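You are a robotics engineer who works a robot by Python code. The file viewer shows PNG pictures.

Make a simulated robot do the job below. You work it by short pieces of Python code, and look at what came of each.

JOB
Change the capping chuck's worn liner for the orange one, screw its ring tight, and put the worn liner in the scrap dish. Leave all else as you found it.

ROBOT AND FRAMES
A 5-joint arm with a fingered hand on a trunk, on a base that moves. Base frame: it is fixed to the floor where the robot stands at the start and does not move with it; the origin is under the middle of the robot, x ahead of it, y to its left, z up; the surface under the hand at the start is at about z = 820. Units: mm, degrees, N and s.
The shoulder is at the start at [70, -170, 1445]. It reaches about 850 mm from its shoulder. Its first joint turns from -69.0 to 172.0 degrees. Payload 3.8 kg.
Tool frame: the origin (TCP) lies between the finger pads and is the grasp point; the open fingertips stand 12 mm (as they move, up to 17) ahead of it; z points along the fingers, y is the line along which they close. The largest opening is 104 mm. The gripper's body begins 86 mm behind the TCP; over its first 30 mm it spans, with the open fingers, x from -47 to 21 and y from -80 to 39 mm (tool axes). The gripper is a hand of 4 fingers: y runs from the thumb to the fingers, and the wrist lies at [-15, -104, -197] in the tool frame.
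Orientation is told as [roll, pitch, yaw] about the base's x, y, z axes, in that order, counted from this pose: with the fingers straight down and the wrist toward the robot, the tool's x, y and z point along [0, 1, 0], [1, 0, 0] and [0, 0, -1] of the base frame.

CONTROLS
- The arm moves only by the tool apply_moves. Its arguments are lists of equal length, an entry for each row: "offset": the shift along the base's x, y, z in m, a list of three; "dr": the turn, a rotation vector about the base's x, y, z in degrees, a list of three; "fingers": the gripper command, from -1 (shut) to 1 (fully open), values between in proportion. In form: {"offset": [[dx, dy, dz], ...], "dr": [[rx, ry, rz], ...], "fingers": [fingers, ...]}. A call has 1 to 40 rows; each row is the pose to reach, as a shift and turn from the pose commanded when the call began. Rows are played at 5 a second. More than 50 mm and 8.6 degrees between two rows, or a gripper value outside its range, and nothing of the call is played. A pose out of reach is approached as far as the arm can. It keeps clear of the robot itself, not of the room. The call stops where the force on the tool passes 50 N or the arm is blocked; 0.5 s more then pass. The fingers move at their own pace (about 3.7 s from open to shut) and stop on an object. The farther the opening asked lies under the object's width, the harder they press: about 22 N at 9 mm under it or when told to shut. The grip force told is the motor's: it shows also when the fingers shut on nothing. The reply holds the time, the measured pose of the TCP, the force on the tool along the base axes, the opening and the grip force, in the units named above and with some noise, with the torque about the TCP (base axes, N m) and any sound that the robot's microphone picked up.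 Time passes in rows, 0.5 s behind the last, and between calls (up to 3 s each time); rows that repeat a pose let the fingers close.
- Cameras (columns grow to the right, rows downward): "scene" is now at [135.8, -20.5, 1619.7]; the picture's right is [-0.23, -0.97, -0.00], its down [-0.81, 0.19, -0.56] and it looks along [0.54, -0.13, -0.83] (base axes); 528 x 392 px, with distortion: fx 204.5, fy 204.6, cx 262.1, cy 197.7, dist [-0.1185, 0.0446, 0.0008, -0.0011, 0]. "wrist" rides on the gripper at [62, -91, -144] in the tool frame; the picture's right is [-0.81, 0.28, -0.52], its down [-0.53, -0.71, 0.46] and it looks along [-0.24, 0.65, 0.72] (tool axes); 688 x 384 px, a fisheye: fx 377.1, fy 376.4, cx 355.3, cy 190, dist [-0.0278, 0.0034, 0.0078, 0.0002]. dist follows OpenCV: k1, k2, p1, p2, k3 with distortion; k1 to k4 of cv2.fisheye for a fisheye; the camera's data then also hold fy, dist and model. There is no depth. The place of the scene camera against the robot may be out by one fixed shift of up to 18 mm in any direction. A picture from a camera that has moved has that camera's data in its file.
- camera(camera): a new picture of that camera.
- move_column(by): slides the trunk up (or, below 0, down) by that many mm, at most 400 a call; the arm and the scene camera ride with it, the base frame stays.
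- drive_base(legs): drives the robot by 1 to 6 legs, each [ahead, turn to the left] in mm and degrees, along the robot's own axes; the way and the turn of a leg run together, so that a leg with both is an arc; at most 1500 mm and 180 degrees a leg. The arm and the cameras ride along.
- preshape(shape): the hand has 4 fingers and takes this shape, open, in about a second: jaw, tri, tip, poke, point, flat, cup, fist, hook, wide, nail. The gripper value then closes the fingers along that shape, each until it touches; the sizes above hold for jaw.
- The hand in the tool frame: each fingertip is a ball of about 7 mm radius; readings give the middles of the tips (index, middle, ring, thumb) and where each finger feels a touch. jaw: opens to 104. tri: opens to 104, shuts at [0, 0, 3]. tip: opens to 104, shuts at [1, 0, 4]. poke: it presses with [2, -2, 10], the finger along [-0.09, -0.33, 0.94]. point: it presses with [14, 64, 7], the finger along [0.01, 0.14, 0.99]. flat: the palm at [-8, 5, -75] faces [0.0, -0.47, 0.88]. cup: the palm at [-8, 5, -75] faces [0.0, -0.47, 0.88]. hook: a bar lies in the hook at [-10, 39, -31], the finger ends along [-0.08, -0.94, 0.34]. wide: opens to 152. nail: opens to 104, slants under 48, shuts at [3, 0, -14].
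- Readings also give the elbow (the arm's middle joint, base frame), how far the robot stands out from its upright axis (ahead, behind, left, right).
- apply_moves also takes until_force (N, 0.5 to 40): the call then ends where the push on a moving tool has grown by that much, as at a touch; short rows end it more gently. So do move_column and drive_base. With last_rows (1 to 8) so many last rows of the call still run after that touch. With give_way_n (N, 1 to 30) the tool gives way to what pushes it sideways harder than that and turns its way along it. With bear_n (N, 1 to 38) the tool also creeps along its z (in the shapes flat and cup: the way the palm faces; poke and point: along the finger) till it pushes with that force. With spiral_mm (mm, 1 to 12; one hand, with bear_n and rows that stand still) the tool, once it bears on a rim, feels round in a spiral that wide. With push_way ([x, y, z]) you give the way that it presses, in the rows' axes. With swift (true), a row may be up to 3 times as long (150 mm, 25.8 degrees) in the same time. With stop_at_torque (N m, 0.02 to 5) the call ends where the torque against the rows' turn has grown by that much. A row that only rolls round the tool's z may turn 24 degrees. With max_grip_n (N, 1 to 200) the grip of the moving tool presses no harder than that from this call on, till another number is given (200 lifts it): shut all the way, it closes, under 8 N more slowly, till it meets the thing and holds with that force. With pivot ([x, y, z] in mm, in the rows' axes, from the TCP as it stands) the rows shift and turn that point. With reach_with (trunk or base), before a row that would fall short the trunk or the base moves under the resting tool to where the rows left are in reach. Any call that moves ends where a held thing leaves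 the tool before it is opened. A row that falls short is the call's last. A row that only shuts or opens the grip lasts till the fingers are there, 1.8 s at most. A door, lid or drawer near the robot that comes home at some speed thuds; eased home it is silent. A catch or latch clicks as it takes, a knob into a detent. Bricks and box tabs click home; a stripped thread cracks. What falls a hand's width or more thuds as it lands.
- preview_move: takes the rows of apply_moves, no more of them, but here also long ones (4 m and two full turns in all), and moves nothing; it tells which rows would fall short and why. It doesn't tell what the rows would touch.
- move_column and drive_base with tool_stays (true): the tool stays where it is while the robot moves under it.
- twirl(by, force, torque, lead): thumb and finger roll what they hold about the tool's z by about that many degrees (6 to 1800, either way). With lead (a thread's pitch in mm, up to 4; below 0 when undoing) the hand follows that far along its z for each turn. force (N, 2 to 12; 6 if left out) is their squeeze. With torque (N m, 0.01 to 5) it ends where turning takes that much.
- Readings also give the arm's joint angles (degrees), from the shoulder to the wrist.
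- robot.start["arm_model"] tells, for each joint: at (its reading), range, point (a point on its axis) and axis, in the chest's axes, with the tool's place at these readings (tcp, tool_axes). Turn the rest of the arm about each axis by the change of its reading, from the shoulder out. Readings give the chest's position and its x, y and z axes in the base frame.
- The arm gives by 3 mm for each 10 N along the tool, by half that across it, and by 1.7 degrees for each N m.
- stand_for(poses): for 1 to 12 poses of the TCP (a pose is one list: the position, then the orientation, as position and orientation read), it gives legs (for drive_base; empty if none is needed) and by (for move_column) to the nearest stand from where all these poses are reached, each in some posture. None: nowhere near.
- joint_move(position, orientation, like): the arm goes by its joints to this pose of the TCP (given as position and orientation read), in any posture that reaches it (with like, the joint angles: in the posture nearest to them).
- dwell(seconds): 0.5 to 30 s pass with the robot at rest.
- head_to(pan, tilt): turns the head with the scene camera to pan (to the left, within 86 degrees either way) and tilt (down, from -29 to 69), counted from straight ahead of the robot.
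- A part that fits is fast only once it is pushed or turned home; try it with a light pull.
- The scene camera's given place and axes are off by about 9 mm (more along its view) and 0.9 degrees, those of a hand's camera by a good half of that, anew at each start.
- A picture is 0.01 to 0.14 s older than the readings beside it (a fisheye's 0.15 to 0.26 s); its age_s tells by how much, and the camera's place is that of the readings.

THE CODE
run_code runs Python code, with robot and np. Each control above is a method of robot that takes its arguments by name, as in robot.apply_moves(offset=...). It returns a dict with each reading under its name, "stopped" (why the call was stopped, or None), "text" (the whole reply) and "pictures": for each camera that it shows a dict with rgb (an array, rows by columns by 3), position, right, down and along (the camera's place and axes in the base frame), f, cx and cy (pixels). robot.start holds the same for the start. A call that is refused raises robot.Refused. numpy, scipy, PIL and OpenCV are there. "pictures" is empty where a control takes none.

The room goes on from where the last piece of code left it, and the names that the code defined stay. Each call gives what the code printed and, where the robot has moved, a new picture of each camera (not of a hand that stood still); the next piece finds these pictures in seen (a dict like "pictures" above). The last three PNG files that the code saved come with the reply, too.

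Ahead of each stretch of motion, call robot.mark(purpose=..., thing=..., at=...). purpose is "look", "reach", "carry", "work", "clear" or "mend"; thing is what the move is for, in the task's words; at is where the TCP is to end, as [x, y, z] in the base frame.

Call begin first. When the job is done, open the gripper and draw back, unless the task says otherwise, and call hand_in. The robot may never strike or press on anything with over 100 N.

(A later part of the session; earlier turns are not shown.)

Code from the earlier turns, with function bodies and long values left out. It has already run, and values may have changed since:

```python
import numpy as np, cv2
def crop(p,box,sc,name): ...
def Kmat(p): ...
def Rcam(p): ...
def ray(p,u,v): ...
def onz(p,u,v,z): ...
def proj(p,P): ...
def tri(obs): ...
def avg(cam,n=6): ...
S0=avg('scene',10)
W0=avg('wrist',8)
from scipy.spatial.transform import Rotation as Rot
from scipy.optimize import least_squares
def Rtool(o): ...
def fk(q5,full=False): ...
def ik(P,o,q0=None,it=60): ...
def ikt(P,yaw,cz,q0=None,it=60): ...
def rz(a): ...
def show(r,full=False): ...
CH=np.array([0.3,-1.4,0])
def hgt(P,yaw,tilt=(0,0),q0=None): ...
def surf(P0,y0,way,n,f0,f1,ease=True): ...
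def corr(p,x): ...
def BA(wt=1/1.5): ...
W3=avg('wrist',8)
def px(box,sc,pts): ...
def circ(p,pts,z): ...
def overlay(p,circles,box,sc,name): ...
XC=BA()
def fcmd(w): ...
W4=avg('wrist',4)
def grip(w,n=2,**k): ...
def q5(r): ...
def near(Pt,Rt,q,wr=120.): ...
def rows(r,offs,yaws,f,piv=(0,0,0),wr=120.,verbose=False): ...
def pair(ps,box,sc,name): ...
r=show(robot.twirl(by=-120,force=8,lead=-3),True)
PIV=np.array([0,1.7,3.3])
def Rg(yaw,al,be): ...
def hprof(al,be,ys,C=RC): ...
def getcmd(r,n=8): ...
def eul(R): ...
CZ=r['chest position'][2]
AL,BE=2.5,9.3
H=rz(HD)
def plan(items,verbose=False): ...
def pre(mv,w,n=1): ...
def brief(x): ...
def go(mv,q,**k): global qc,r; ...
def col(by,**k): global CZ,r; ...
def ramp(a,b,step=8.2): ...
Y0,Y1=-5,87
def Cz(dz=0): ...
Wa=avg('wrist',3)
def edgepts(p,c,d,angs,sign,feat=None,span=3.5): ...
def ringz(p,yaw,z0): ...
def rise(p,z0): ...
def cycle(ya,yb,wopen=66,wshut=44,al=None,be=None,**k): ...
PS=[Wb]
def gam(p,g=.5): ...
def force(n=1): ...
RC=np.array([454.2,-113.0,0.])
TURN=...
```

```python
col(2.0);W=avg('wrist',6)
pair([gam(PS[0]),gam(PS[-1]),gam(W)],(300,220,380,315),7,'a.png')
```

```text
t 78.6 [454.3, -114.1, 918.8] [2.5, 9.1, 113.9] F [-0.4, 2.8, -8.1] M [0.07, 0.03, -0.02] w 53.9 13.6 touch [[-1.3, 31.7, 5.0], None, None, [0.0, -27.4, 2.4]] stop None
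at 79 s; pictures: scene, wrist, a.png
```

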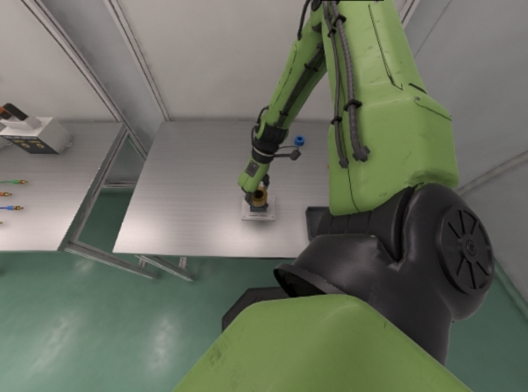

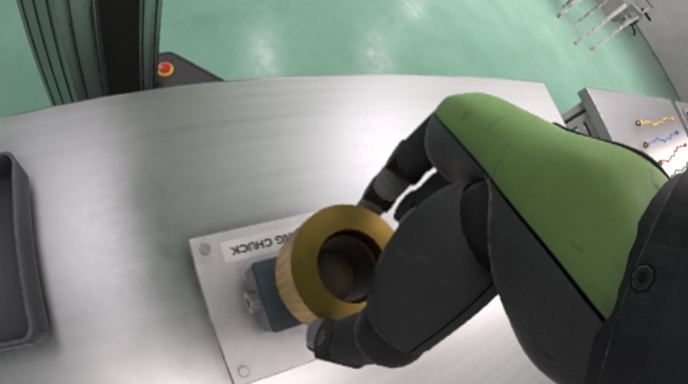

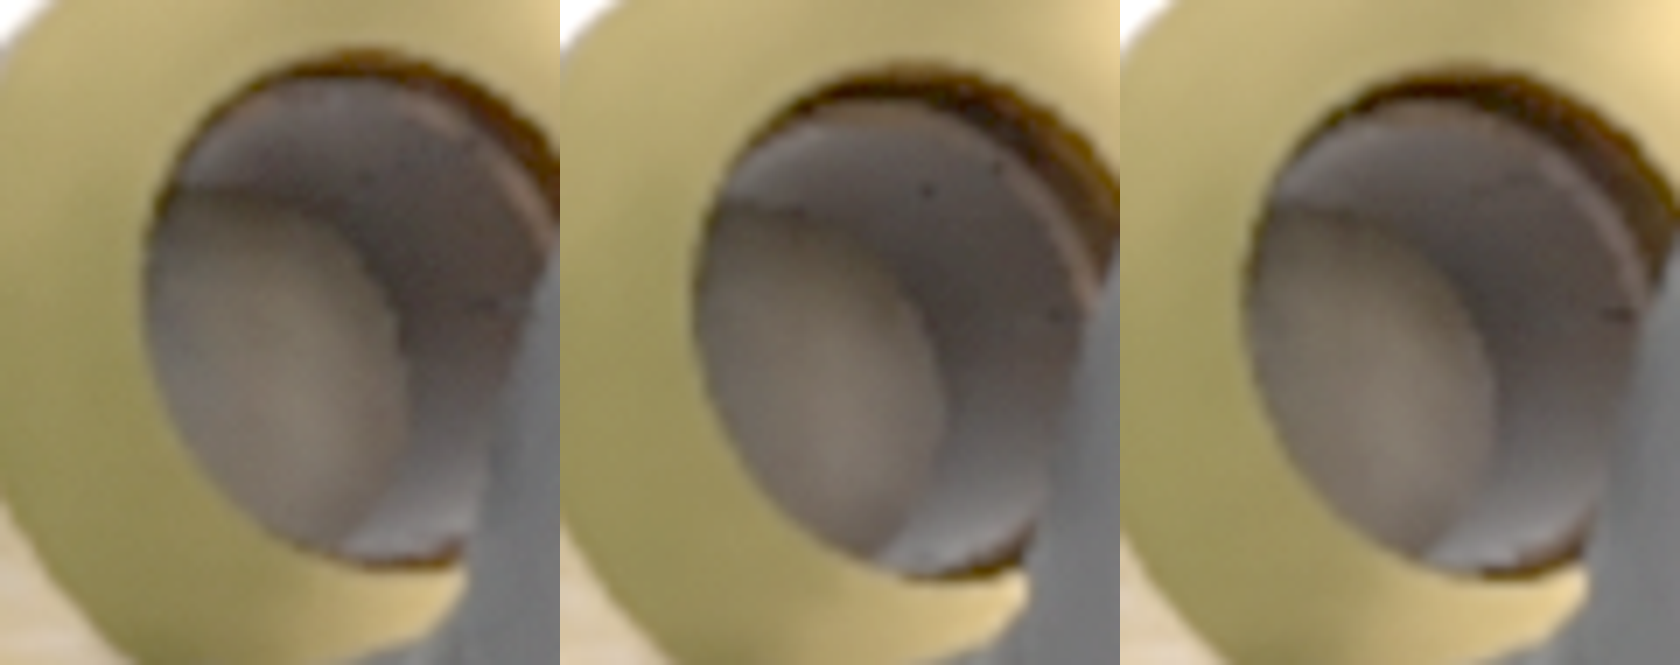

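```python
col(-5.0)
for i in range(2):
    cycle(Y0,Y1);TURN+=92;W=avg('wrist',6);PS.append(W)
    if r['stopped'] or np.linalg.norm(r['wrist_force'])>10:break
print(TURN)
pair([gam(p) for p in PS[-3:]],(300,220,380,315),7,'a.png')
pair([PS[-3],PS[-1]],(180,190,400,384),4,'b.png')
```

```text
t 79.3 [453.2, -112.8, 917.6] [2.4, 9.0, 114.0] F [-0.5, 0.2, 3.9] M [0.14, 0.06, 0.03] w 52.4 14.4 touch [[-1.2, 30.0, 4.8], None, None, [0.2, -29.0, 1.4]] stop None
t 87.0 [453.6, -113.0, 916.5] [2.3, 8.9, 113.8] F [-0.2, 1.8, 0.1] M [0.13, 0.04, -0.02] w 53.1 13.8 touch [[-1.1, 30.8, 5.0], None, None, [1.2, -29.1, 2.0]] stop None
t 94.6 [454.3, -112.4, 917.4] [2.4, 9.2, 114.0] F [-0.3, 1.9, 1.5] M [0.16, 0.04, -0.09] w 53.3 14.4 touch [[0.1, 30.2, 5.0], None, None, [0.8, -28.8, 2.2]] stop None
847
at 95 s; pictures: scene, wrist, a.png, b.png
```

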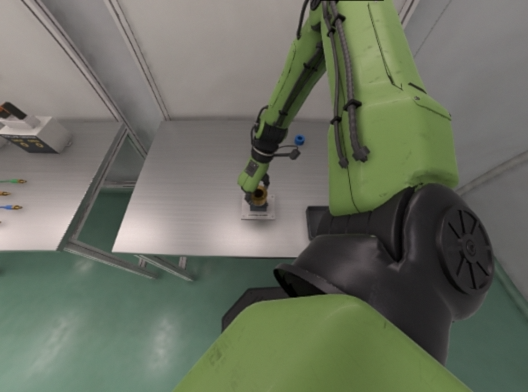

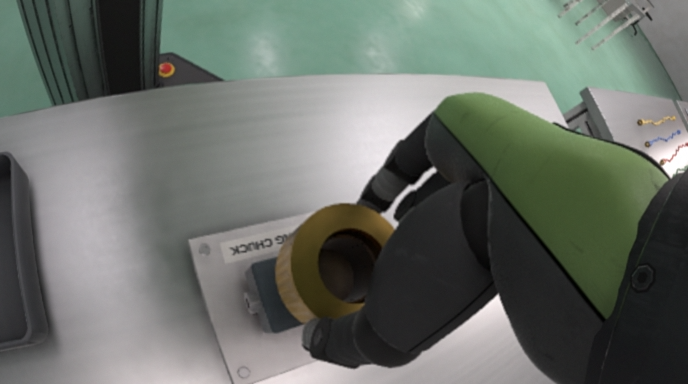

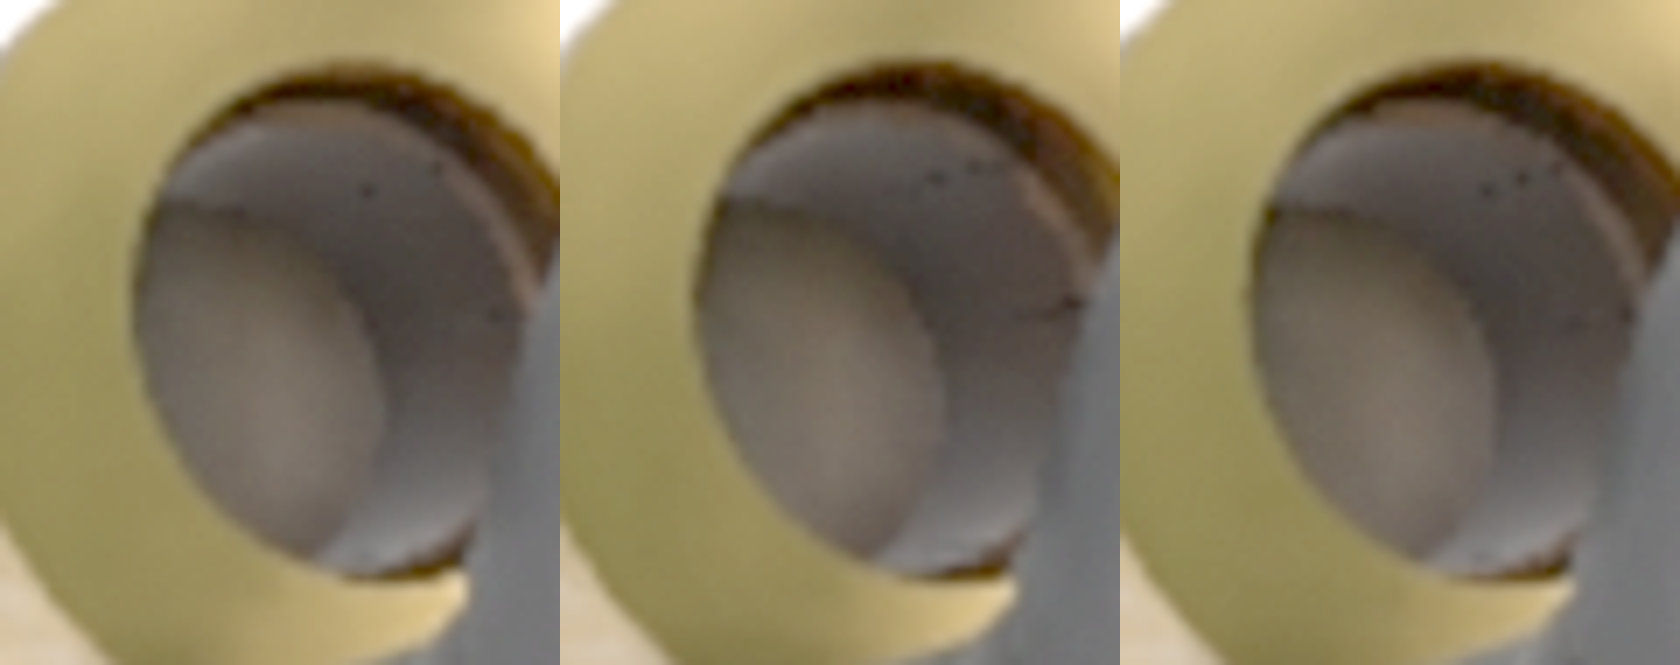

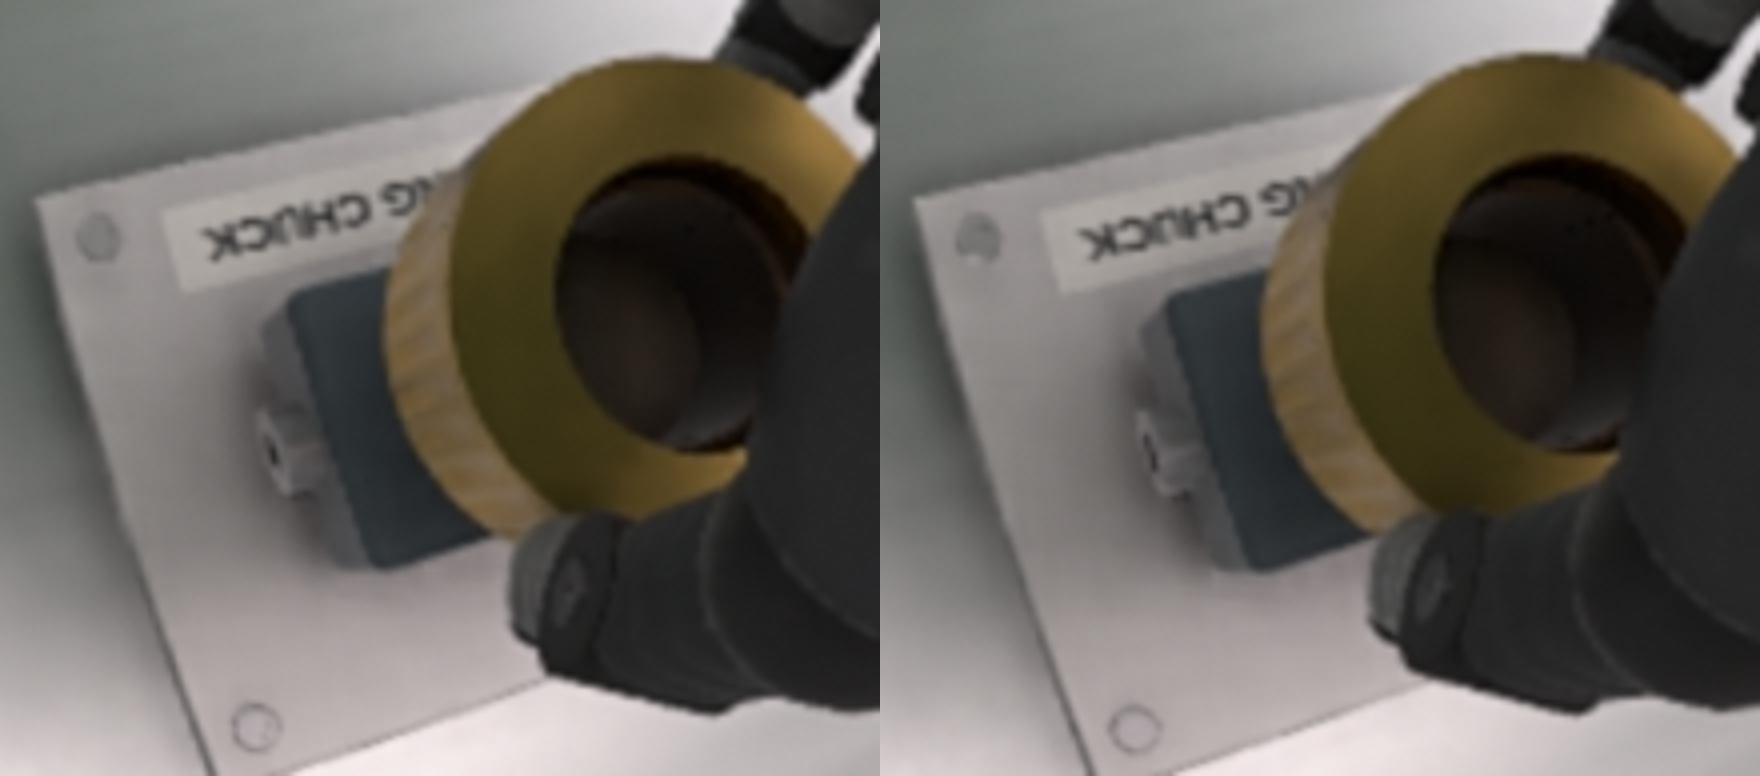

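```python
def circfix(p,pts,z,d,c0):
    Q=np.array([onz(p,u,v,z)[:2] for u,v in pts])
    o=least_squares(lambda c:np.linalg.norm(Q-c,axis=1)-d/2,c0[:2],loss='soft_l1',f_scale=.2);return np.r_[o.x,z]
def depth(p,yaw=114,z0=924.,zf=893.,dbg=None):
    p=corr(p,XC);c=np.array([454.,-114,z0]);f=np.array([454.,-114,zf])
    for k in range(3):
        e=edgepts(p,c,34,yaw+np.arange(-10,200,5),1,feat=lambda im:np.log(im[...,0]+im[...,1]+10));c=circfix(p,e,z0,33.8,c)
        e2=edgepts(p,f,30,yaw+np.arange(-75,30,3),-1,feat=lambda im:np.log(im[...,0]+im[...,1]+10),span=4 if k==0 else 2);f=circfix(p,e2,zf,30,f)
    o=p['position'];d=c-o;t=((f-o)[:2]@d[:2])/(d[:2]@d[:2])
    if dbg:overlay(gam(p),[(*c,33.8),(*f,30)],(300,220,380,315),9,dbg)
    return round((o+t*d)[2]-zf,2),c,f
for i,p in enumerate(PS):print(111+92*i,depth(p,dbg='a.png'))
print('start',depth(W4,47,922),depth(W3,47,922),depth(Wa,22,922))
```

```text
111 (np.float64(28.53), array([ 454.71, -115.5 ,  924.  ]), array([ 455.61, -114.38,  893.  ]))
203 (np.float64(29.27), array([ 453.74, -115.77,  924.  ]), array([ 454.47, -115.01,  893.  ]))
295 (np.float64(29.93), array([ 455.47, -114.75,  924.  ]), array([ 455.97, -114.3 ,  893.  ]))
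387 (np.float64(30.08), array([ 455.2 , -114.86,  924.  ]), array([ 455.47, -114.43,  893.  ]))
479 (np.float64(31.42), array([ 454.45, -114.2 ,  924.  ]), array([ 455.43, -114.72,  893.  ]))
571 (np.float64(31.12), array([ 454.05, -114.6 ,  924.  ]), array([ 455.33, -115.02,  893.  ]))
663 (np.float64(31.36), array([ 454.08, -114.03,  924.  ]), array([ 455.38, -114.61,  893.  ]))
755 (np.float64(31.44), array([ 453.8 , -114.52,  924.  ]), array([ 454.93, -115.11,  893.  ]))
847 (np.float64(32.14), array([ 454.7 , -113.89,  924.  ]), array([ 456.07, -114.93,  893.  ]))
start (np.float64(29.18), array([ 452.15, -114.72,  922.  ]), array([ 452.19, -115.46,  893.  ])) (np.float64(28.3), array([ 451.19, -115.09,  922.  ]), array([ 451.76, -115.55,  893.  ])) (np.float64(29.36), array([ 452.75, -113.16,  922.  ]), array([ 452.21, -114.23,  893.  ]))
at 95 s; pictures: a.png
```

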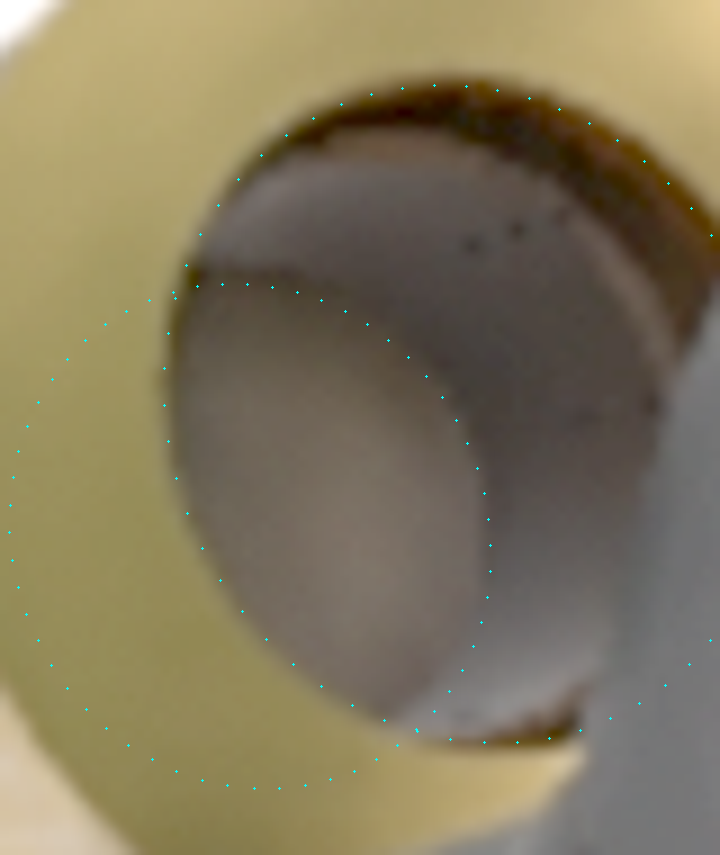

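```python
col(2.5)
```

```text
t 95.3 [454.7, -113.3, 918.4] [2.4, 9.2, 113.9] F [-0.4, 2.9, -4.9] M [0.16, 0.06, -0.01] w 54.1 14.2 touch [[-0.5, 30.1, 5.4], None, None, [1.5, -28.6, 1.9]] stop None
at 95 s; pictures: scene, wrist
```

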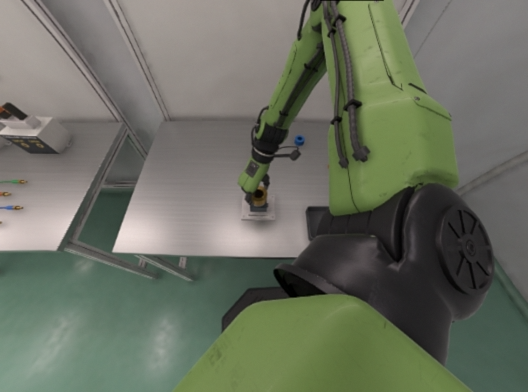

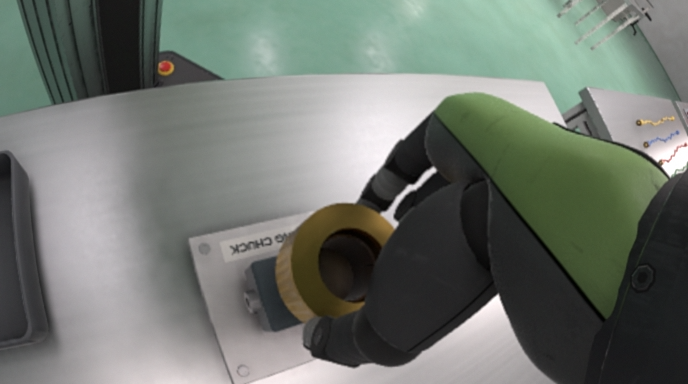

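```python
def cycle_up():
    it=[(Cz(),y,AL,BE,66) for y in ramp(Y1,Y0)]+[(Cz(),Y0,AL,BE,44)]
    for y in ramp(Y0,Y1):
        a=np.clip((y-55)/(Y1-55),0,1);it.append((Cz(2.4*a),y,AL+1.2*a,BE-.7*a,44))
    mv,q=plan(it);return go(pre(mv,66),q)
print(hprof(AL,BE,[Y0,Y1]),hprof(AL+1.2,BE-.7,[Y1]))
for i in range(3):
    cycle_up();TURN+=92;W=avg('wrist',8);PS.append(W);print(TURN,depth(W)[0])
    if r['stopped'] or np.linalg.norm(r['wrist_force'])>12 or r['wrist_force'][2]>-2.3:break
pair([gam(p) for p in PS[-3:]],(300,220,380,315),7,'a.png')
```

```text
[405.3  405.62] [402.82]
t 103.3 [454.2, -113.8, 919.8] [3.8, 8.6, 114.4] F [0.9, 1.2, -5.5] M [0.08, 0.04, -0.05] w 54.3 13.8 touch [[0.3, 31.4, 4.2], None, None, [0.6, -27.5, 1.5]] stop None
939 33.12
t 111.5 [453.9, -113.8, 919.7] [3.6, 8.5, 114.2] F [-1.9, 2.0, -3.2] M [0.06, -0.05, -0.01] w 53.7 14.3 touch [[-0.4, 31.0, 5.1], None, None, [-0.5, -27.8, 2.3]] stop None
1031 33.23
t 119.0 [454.2, -113.4, 920.2] [3.8, 8.7, 114.3] F [0.2, 0.7, -1.3] M [0.02, -0.03, 0.01] w 53.6 14.3 touch [[0.2, 31.3, 5.0], None, None, [-0.6, -29.3, 2.4]] stop None
1123 35.91
at 119 s; pictures: scene, wrist, a.png
```

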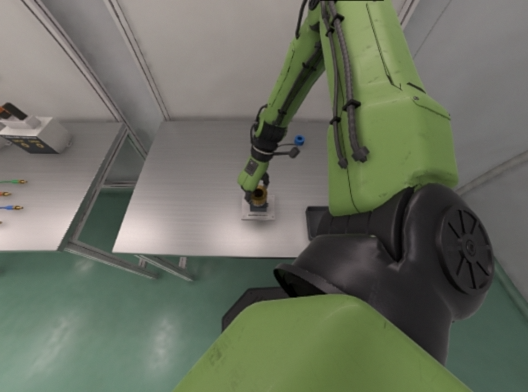

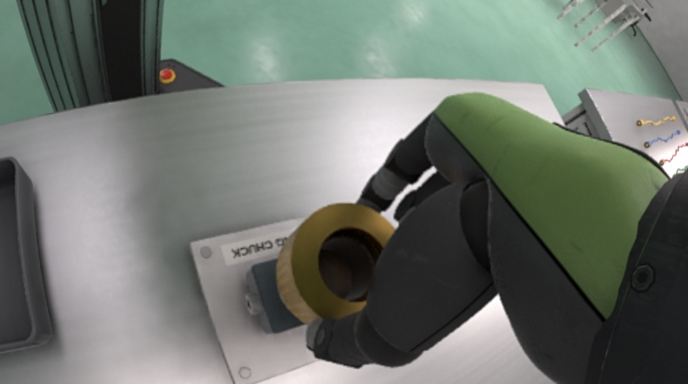

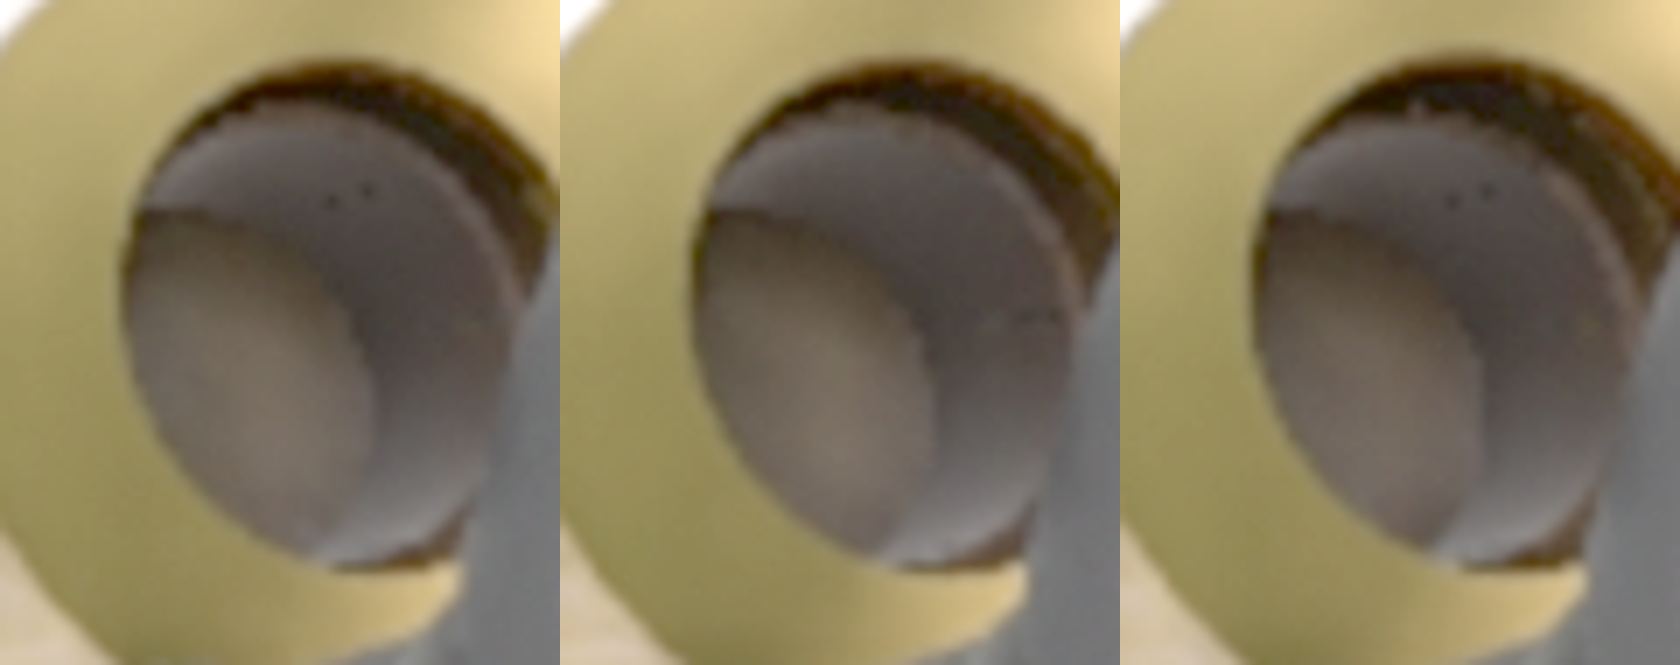

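```python
SP=np.array([525.,-250.])
robot.mark(purpose='carry',thing="the chuck's ring, to the bench",at=[525,-250,845])
col(58,until_force=6)
W5=avg('wrist',6);S5=avg('scene',8);crop(W5,(180,170,420,384),4,'a.png');crop(S5,(230,165,290,230),14,'b.png')
for a in np.linspace(0,1,6):print(a,hprof(AL,BE,[87-47*a],RC[:2]+(SP-RC[:2])*a))
```

```text
t 123.4 [455.0, -113.6, 980.4] [3.7, 8.5, 114.1] F [0.4, 0.1, -1.6] M [-0.02, -0.01, 0.0] w 53.6 14.2 touch [[-0.8, 31.3, 4.7], None, None, [0.6, -28.6, 2.1]] stop None
0.0 [404.73]
0.2 [417.85]
0.4 [426.9]
0.6000000000000001 [433.13]
0.8 [437.18]
1.0 [439.39]
at 123 s; pictures: scene, wrist, a.png, b.png
```

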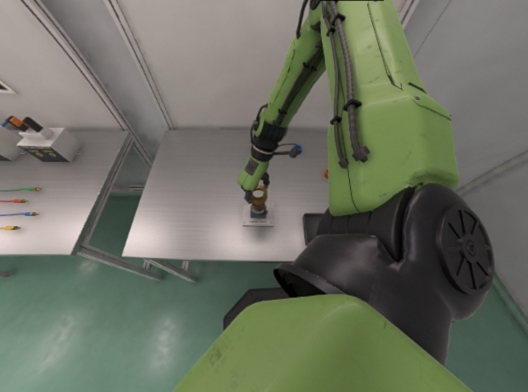

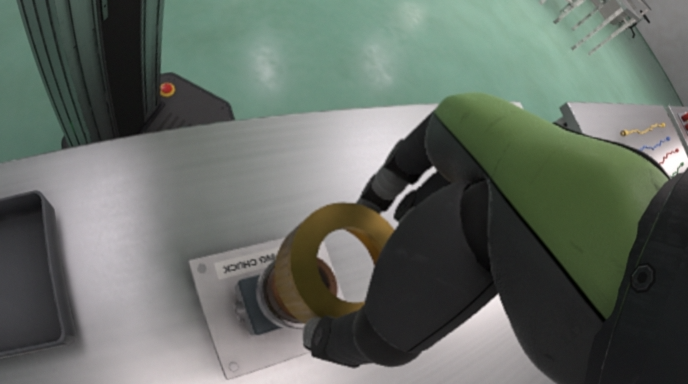

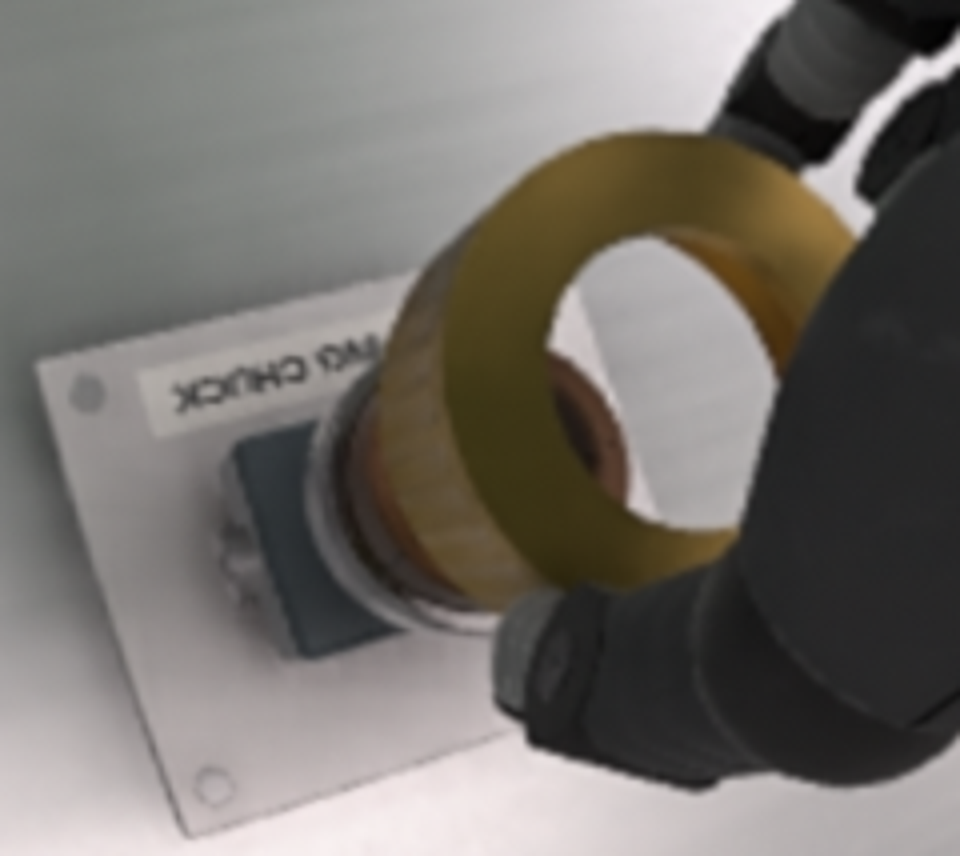

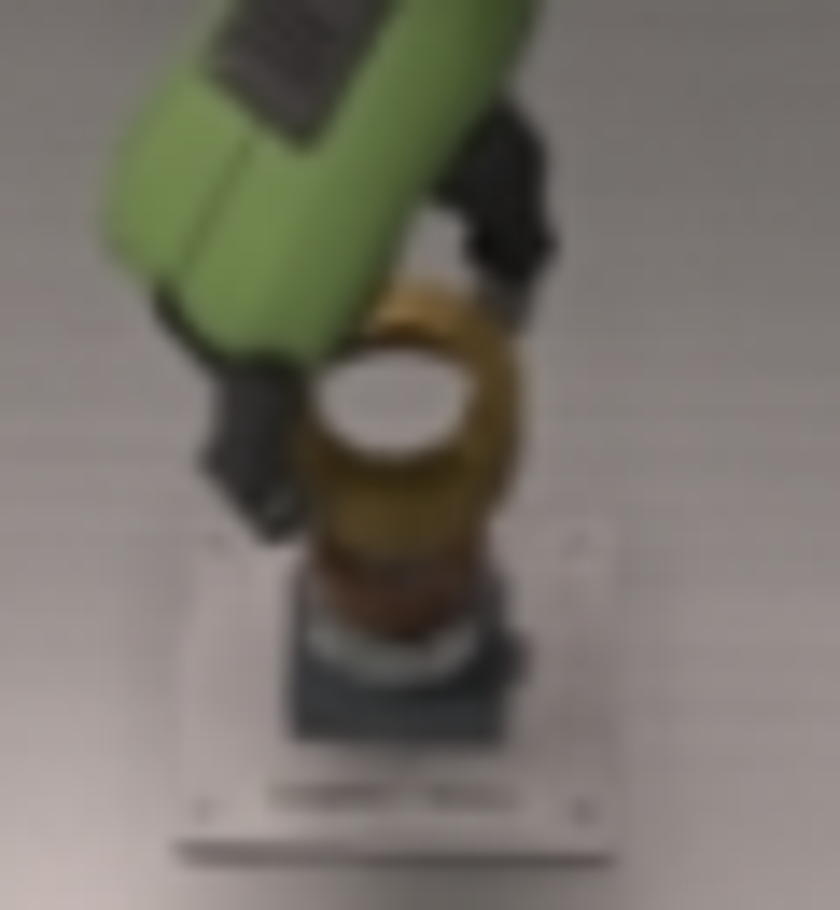

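```python
def ease(n):
    a=np.linspace(0,1,n+1)[1:];return .4*a+.6*a*a*(3-2*a)
def travel(A,B,n):
    """A,B: (x,y,local yaw,al,be,width)"""
    A=np.array(A,float);B=np.array(B,float)
    return [([v[0],v[1],None],v[2],v[3],v[4],v[5]) for v in(A+(B-A)*a for a in ease(n))]
def pivpos(r): return np.array(r['position'])+Rtool(r['orientation'])@PIV
mv,q=plan(travel((RC[0],RC[1],87,AL+1.2,BE-.7,44),(SP[0],SP[1],52,AL,BE,44),8))
go(mv,q);W6=avg('wrist',8);print(pivpos(r))
col(856-pivpos(r)[2]);W7=avg('wrist',8)
col(-24,until_force=2.5);print(pivpos(r))
crop(W6,(0,0,688,384),2,'a.png')
```

```text
t 125.4 [524.8, -252.2, 949.2] [2.5, 9.3, 79.2] F [0.3, 0.1, -1.0] M [0.02, 0.01, 0.02] w 53.6 13.7 touch [[0.1, 31.7, 4.8], None, None, [1.4, -29.4, 2.0]] stop None
[ 524.87 -251.05  945.67]
t 127.0 [525.5, -251.0, 859.5] [2.4, 9.2, 79.2] F [0.5, 0.5, -2.0] M [-0.01, 0.04, 0.02] w 53.6 13.6 touch [[0.1, 30.9, 5.0], None, None, [0.8, -29.1, 2.2]] stop None
t 129.0 [525.2, -250.5, 840.2] [2.4, 9.2, 79.1] F [0.0, -0.7, -0.6] M [0.06, -0.01, 0.01] w 53.0 13.6 touch [[-0.9, 29.5, 5.2], None, None, [1.1, -30.0, 2.0]] stop the force on the tool changed by as much as was asked; the commanded pose is now the measured one
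[ 525.28 -249.34  836.67]
at 129 s; pictures: scene, wrist, a.png
```

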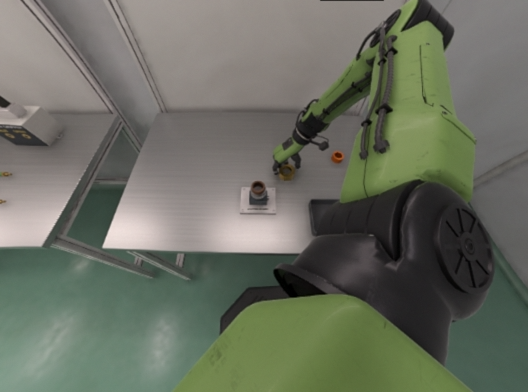

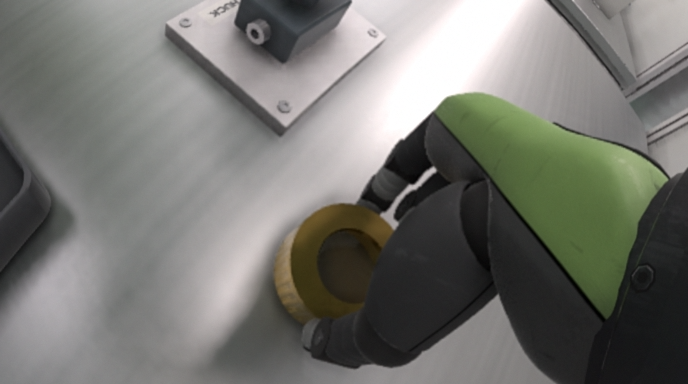

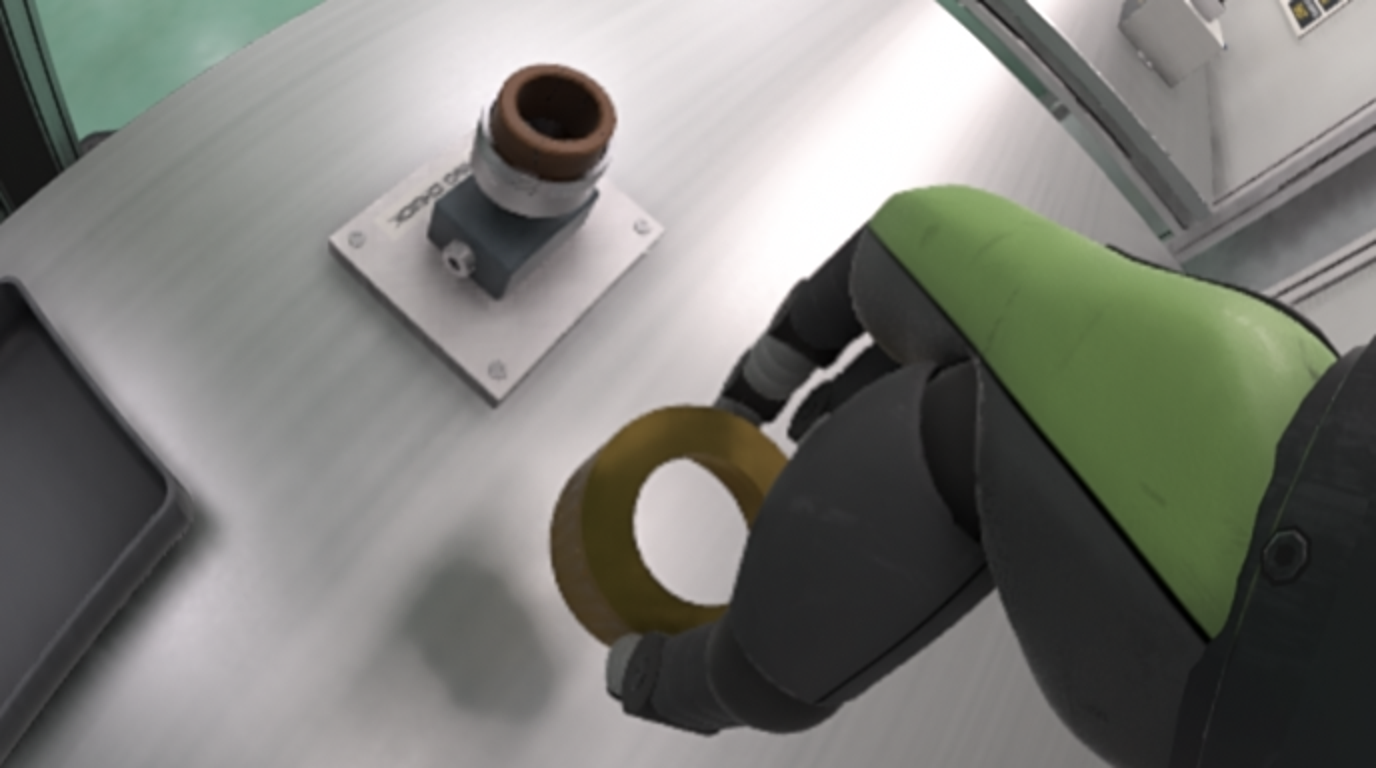

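```python
RING_ON_TABLE=pivpos(r).copy();qc=q5(r).copy();print(CZ,r['chest position'])
robot.mark(purpose='clear',thing="the chuck's ring",at=[525,-250,925])
r=brief(grip(70,2));W8=avg('wrist',6)
crop(W6,(220,20,330,130),9,'a.png')
col(82);W9=avg('wrist',6);crop(W9,(230,200,400,384),5,'b.png')
```

```text
1269.2 [0.3, -0.2, 1269.2]
t 130.5 [525.1, -250.4, 840.4] [2.4, 9.2, 79.1] F [-0.06, -0.05, -0.05] M [-0.01, -0.01, 0.04] w 71.5 0.1 touch None stop None
t 132.1 [525.0, -251.6, 920.8] [2.6, 9.3, 79.2] F [0.0, 0.2, -0.5] M [0.02, 0.01, 0.01] w 71.5 0.1 touch None stop None
at 132 s; pictures: scene, wrist, a.png, b.png
```

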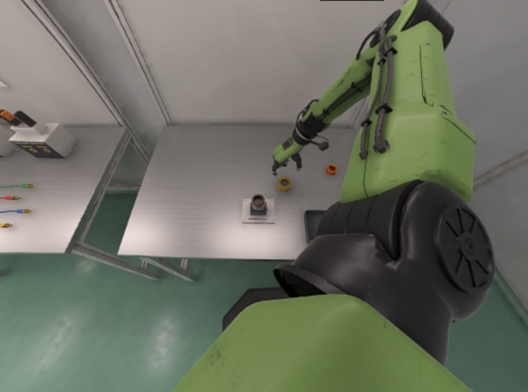

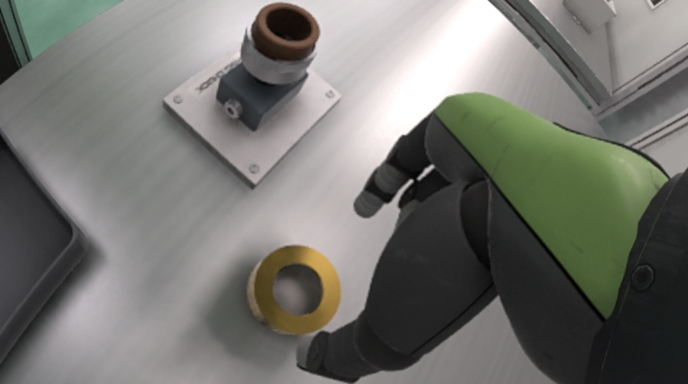

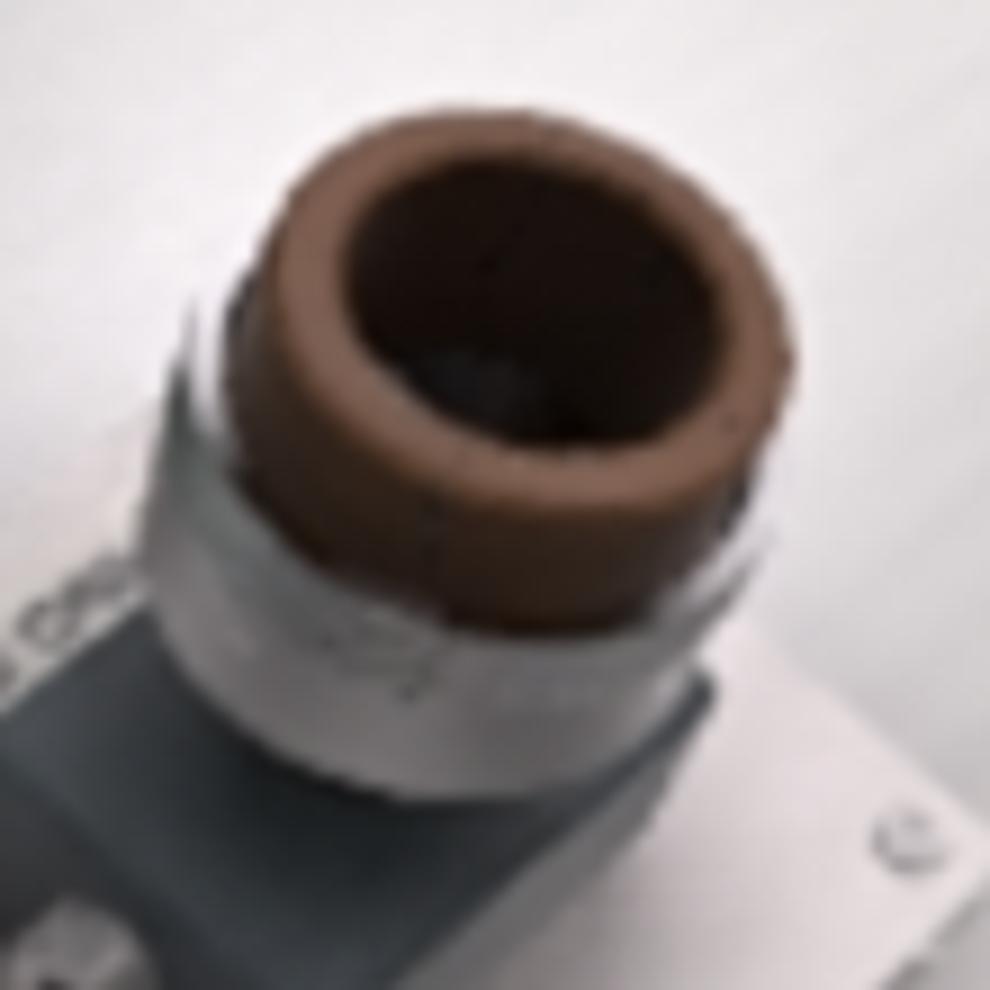

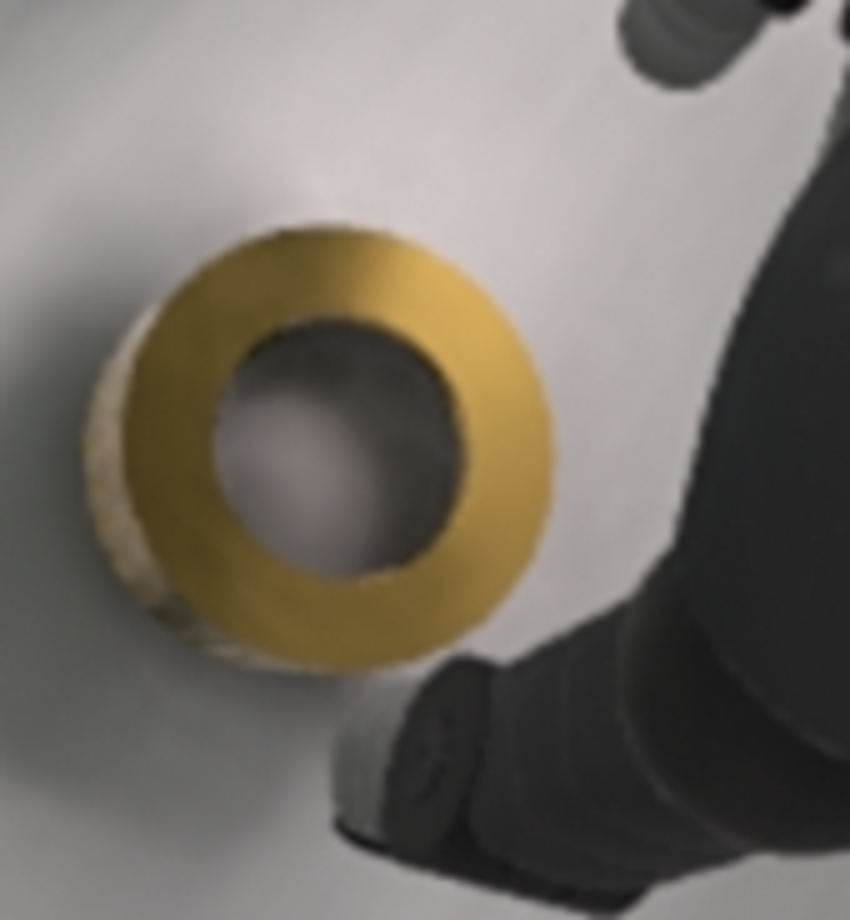

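```python
p=corr(W6,XC)
lo_=px((220,20),9,[(480,107),(360,140),(285,215),(600,127),(720,200),(790,330),(780,410),(560,512),(420,475),(310,380),(680,495)])
li_=px((220,20),9,[(490,158),(380,200),(345,285),(400,385),(550,450),(680,425),(727,330),(680,230),(590,175)])
rim=px((220,20),9,[(245,495),(330,575),(450,630),(550,642),(640,625)])
for z in(915,917,919,921):print(circ(p,lo_,z),circ(p,li_,z))
for z in(899,901,903,905):print(circ(p,rim,z),circfix(p,rim,z,42,RC))
p=corr(W0,XC)
oo=px((240,190),10,[(420,143),(310,185),(260,290),(300,430),(400,510),(480,530),(600,480),(648,360),(610,240),(520,165)])
oi=px((240,190),10,[(430,192),(345,225),(312,300),(350,410),(460,470),(550,445),(592,350),(550,250)])
ob=px((240,190),10,[(185,400),(215,505),(290,575),(390,603),(470,585)])
for z in(845,847,849,851):print(circ(p,oo,z),circ(p,oi,z))
for z in(820,823,826):print(circ(p,ob,z),circfix(p,ob,z,41,np.array([518,-467])))
p=corr(W9,XC)
ro=px((230,200),5,[(330,226),(200,268),(130,380),(135,520),(220,630),(350,671),(480,620),(553,470),(520,330),(430,250)])
for z in(846,848,850):print(circ(p,ro,z))
for nm,uv in dict(d1=(309.5,245),d2=(347.5,249),d3=(349,280),d4=(308.5,276)).items():print(nm,onz(S0,*uv,845))
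print(onz(corr(W0,XC),37,216,845),onz(corr(W0,XC),130,360,845),tri([(corr(W0,XC),37,216),(corr(W6,XC),89,243)]))
for C in([330,-290],[320,-310],[305,-325]):
    for al,be in[(0,0),(0,5),(5,0),(-5,0),(0,-5),(-10,0),(0,-10)]:print(C,al,be,hprof(al,be,[5,10,15,20,25,30,35,40],C).round())
```

```text
(array([ 455.53, -114.27,  915.  ]), np.float64(42.08), np.float64(0.21)) (array([ 455.67, -114.13,  915.  ]), np.float64(30.79), np.float64(0.11))
(array([ 455.61, -116.23,  917.  ]), np.float64(41.64), np.float64(0.2)) (array([ 455.74, -116.09,  917.  ]), np.float64(30.47), np.float64(0.11))
(array([ 455.68, -118.18,  919.  ]), np.float64(41.2), np.float64(0.2)) (array([ 455.82, -118.04,  919.  ]), np.float64(30.15), np.float64(0.1))
(array([ 455.76, -120.13,  921.  ]), np.float64(40.76), np.float64(0.2)) (array([ 455.89, -120.  ,  921.  ]), np.float64(29.83), np.float64(0.1))
(array([ 455.61, -111.42,  899.  ]), np.float64(48.16), np.float64(0.08)) [ 456.24 -114.77  899.  ]
(array([ 455.67, -113.25,  901.  ]), np.float64(47.7), np.float64(0.08)) [ 456.26 -116.35  901.  ]
(array([ 455.74, -115.08,  903.  ]), np.float64(47.23), np.float64(0.08)) [ 456.29 -117.93  903.  ]
(array([ 455.81, -116.91,  905.  ]), np.float64(46.77), np.float64(0.07)) [ 456.31 -119.51  905.  ]
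(array([ 522.24, -472.46,  845.  ]), np.float64(43.25), np.float64(0.29)) (array([ 522.14, -471.99,  845.  ]), np.float64(31.06), np.float64(0.07))
(array([ 521.01, -472.15,  847.  ]), np.float64(42.98), np.float64(0.29)) (array([ 520.91, -471.68,  847.  ]), np.float64(30.87), np.float64(0.07))
(array([ 519.78, -471.84,  849.  ]), np.float64(42.72), np.float64(0.29)) (array([ 519.68, -471.37,  849.  ]), np.float64(30.68), np.float64(0.07))
(array([ 518.55, -471.53,  851.  ]), np.float64(42.45), np.float64(0.29)) (array([ 518.45, -471.07,  851.  ]), np.float64(30.49), np.float64(0.07))
(array([ 521.49, -471.86,  820.  ]), np.float64(41.43), np.float64(0.13)) [ 521.23 -471.85  820.  ]
(array([ 519.78, -471.43,  823.  ]), np.float64(41.08), np.float64(0.13)) [ 519.74 -471.45  823.  ]
(array([ 518.06, -471.  ,  826.  ]), np.float64(40.73), np.float64(0.13)) [ 518.25 -471.02  826.  ]
(array([ 524.64, -253.58,  846.  ]), np.float64(58.65), np.float64(0.28))
(array([ 524.12, -254.  ,  848.  ]), np.float64(58.15), np.float64(0.28))
(array([ 523.59, -254.42,  850.  ]), np.float64(57.64), np.float64(0.27))
d1 [ 377.97 -270.91  845.  ]
d2 [ 324.49 -414.92  845.  ]
d3 [ 212.17 -368.72  845.  ]
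d4 [ 264.15 -226.32  845.  ]
[ 381.91 -266.26  845.  ] [ 327.34 -405.61  845.  ] (array([ 380.64, -270.09,  852.53]), [array([0.3, 0. ]), array([-0.1, -0.4])])
[330, -290] 0 0 [ nan 576. 566. 558. 550. 543.  nan  nan]
[330, -290] 0 5 [567. 560. 554. 548. 543.  nan  nan  nan]
[330, -290] 5 0 [573. 563. 555. 547. 540.  nan  nan  nan]
[330, -290] -5 0 [ nan  nan 581. 571. 562. 554. 547.  nan]
[330, -290] 0 -5 [ nan  nan 578. 566. 555. 546. 538.  nan]
[330, -290] -10 0 [ nan  nan  nan  nan 576. 566. 558. 550.]
[330, -290] 0 -10 [ nan  nan 587. 572. 558. 547. 536. 527.]
[320, -310] 0 0 [ nan 586. 575. 566. 557. 550.  nan  nan]
[320, -310] 0 5 [579. 571. 563. 557.  nan  nan  nan  nan]
[320, -310] 5 0 [582. 571. 562. 553. 546.  nan  nan  nan]
[320, -310] -5 0 [ nan  nan  nan 580. 570. 561. 553.  nan]
[320, -310] 0 -5 [ nan  nan 585. 572. 561. 551. 542.  nan]
[320, -310] -10 0 [ nan  nan  nan  nan 586. 575. 566. 557.]
[320, -310] 0 -10 [ nan  nan  nan 577. 563. 551. 540. 530.]
[305, -325] 0 0 [ nan  nan 583. 573. 563.  nan  nan  nan]
[305, -325] 0 5 [ nan 580. 572. 565.  nan  nan  nan  nan]
[305, -325] 5 0 [ nan 578. 568. 559.  nan  nan  nan  nan]
[305, -325] -5 0 [ nan  nan  nan  nan 577. 568. 559.  nan]
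[305, -325] 0 -5 [ nan  nan  nan 578. 567. 556.  nan  nan]
[305, -325] -10 0 [ nan  nan  nan  nan  nan 583. 572. 563.]
[305, -325] 0 -10 [ nan  nan  nan 582. 568. 555. 544.  nan]
at 132 s; pictures: none, as the robot has not moved
```

```python
def curve(A,M,B,n):
    A=np.array(A,float);B=np.array(B,float);out=[]
    for a in ease(n):
        v=A+(B-A)*a;v[:2]=(1-a)**2*A[:2]+2*a*(1-a)*np.array(M)+a*a*B[:2];out.append(([v[0],v[1],None],v[2],v[3],v[4],v[5]))
    return out
def clearance(mv,pts,rad,cyl):
    pc,Rc=fk(qc);P=H@pc+CH+[0,0,CZ];R=H@Rc;out=[]
    for o,d in zip(mv['offset'],mv['dr']):
        X=P+np.array(o)*1000+np.array(pts)@(Rot.from_rotvec(np.radians(d)).as_matrix()@R).T
        dr_=np.linalg.norm(X[:,:2]-cyl[:2],axis=1)-cyl[3];dz=X[:,2]-cyl[2]
        out.append((np.hypot(dr_.clip(0),dz.clip(0))-rad).min())
    return np.round(out)
CYL=np.array([454,-113,918,25.])
mv,q=plan(curve((*pivpos(r)[:2],52,AL,BE,70),(520,-160),(RC[0],RC[1],39,0,-1,60),9))
cl=clearance(mv,[[0,42,4.5],[0,-42,3]],8,CYL);print(cl,np.array(mv['offset'][0])*1000)
assert cl.min()>12
robot.mark(purpose='reach',thing="the worn liner",at=[454,-114,914])
go(mv,q);W10=avg('wrist',8);print(pivpos(r));crop(W10,(250,190,400,370),6,'a.png')
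```

```text
[84. 71. 56. 41. 29. 22. 21. 23. 25.] [-0.72 11.73  2.35]
t 134.3 [453.5, -113.7, 951.9] [0.0, -1.0, 65.8] F [0.3, -0.3, -0.4] M [0.01, 0.0, -0.01] w 60.4 0.1 touch None stop None
[ 454.22 -112.1   948.63]
at 134 s; pictures: scene, wrist, a.png
```

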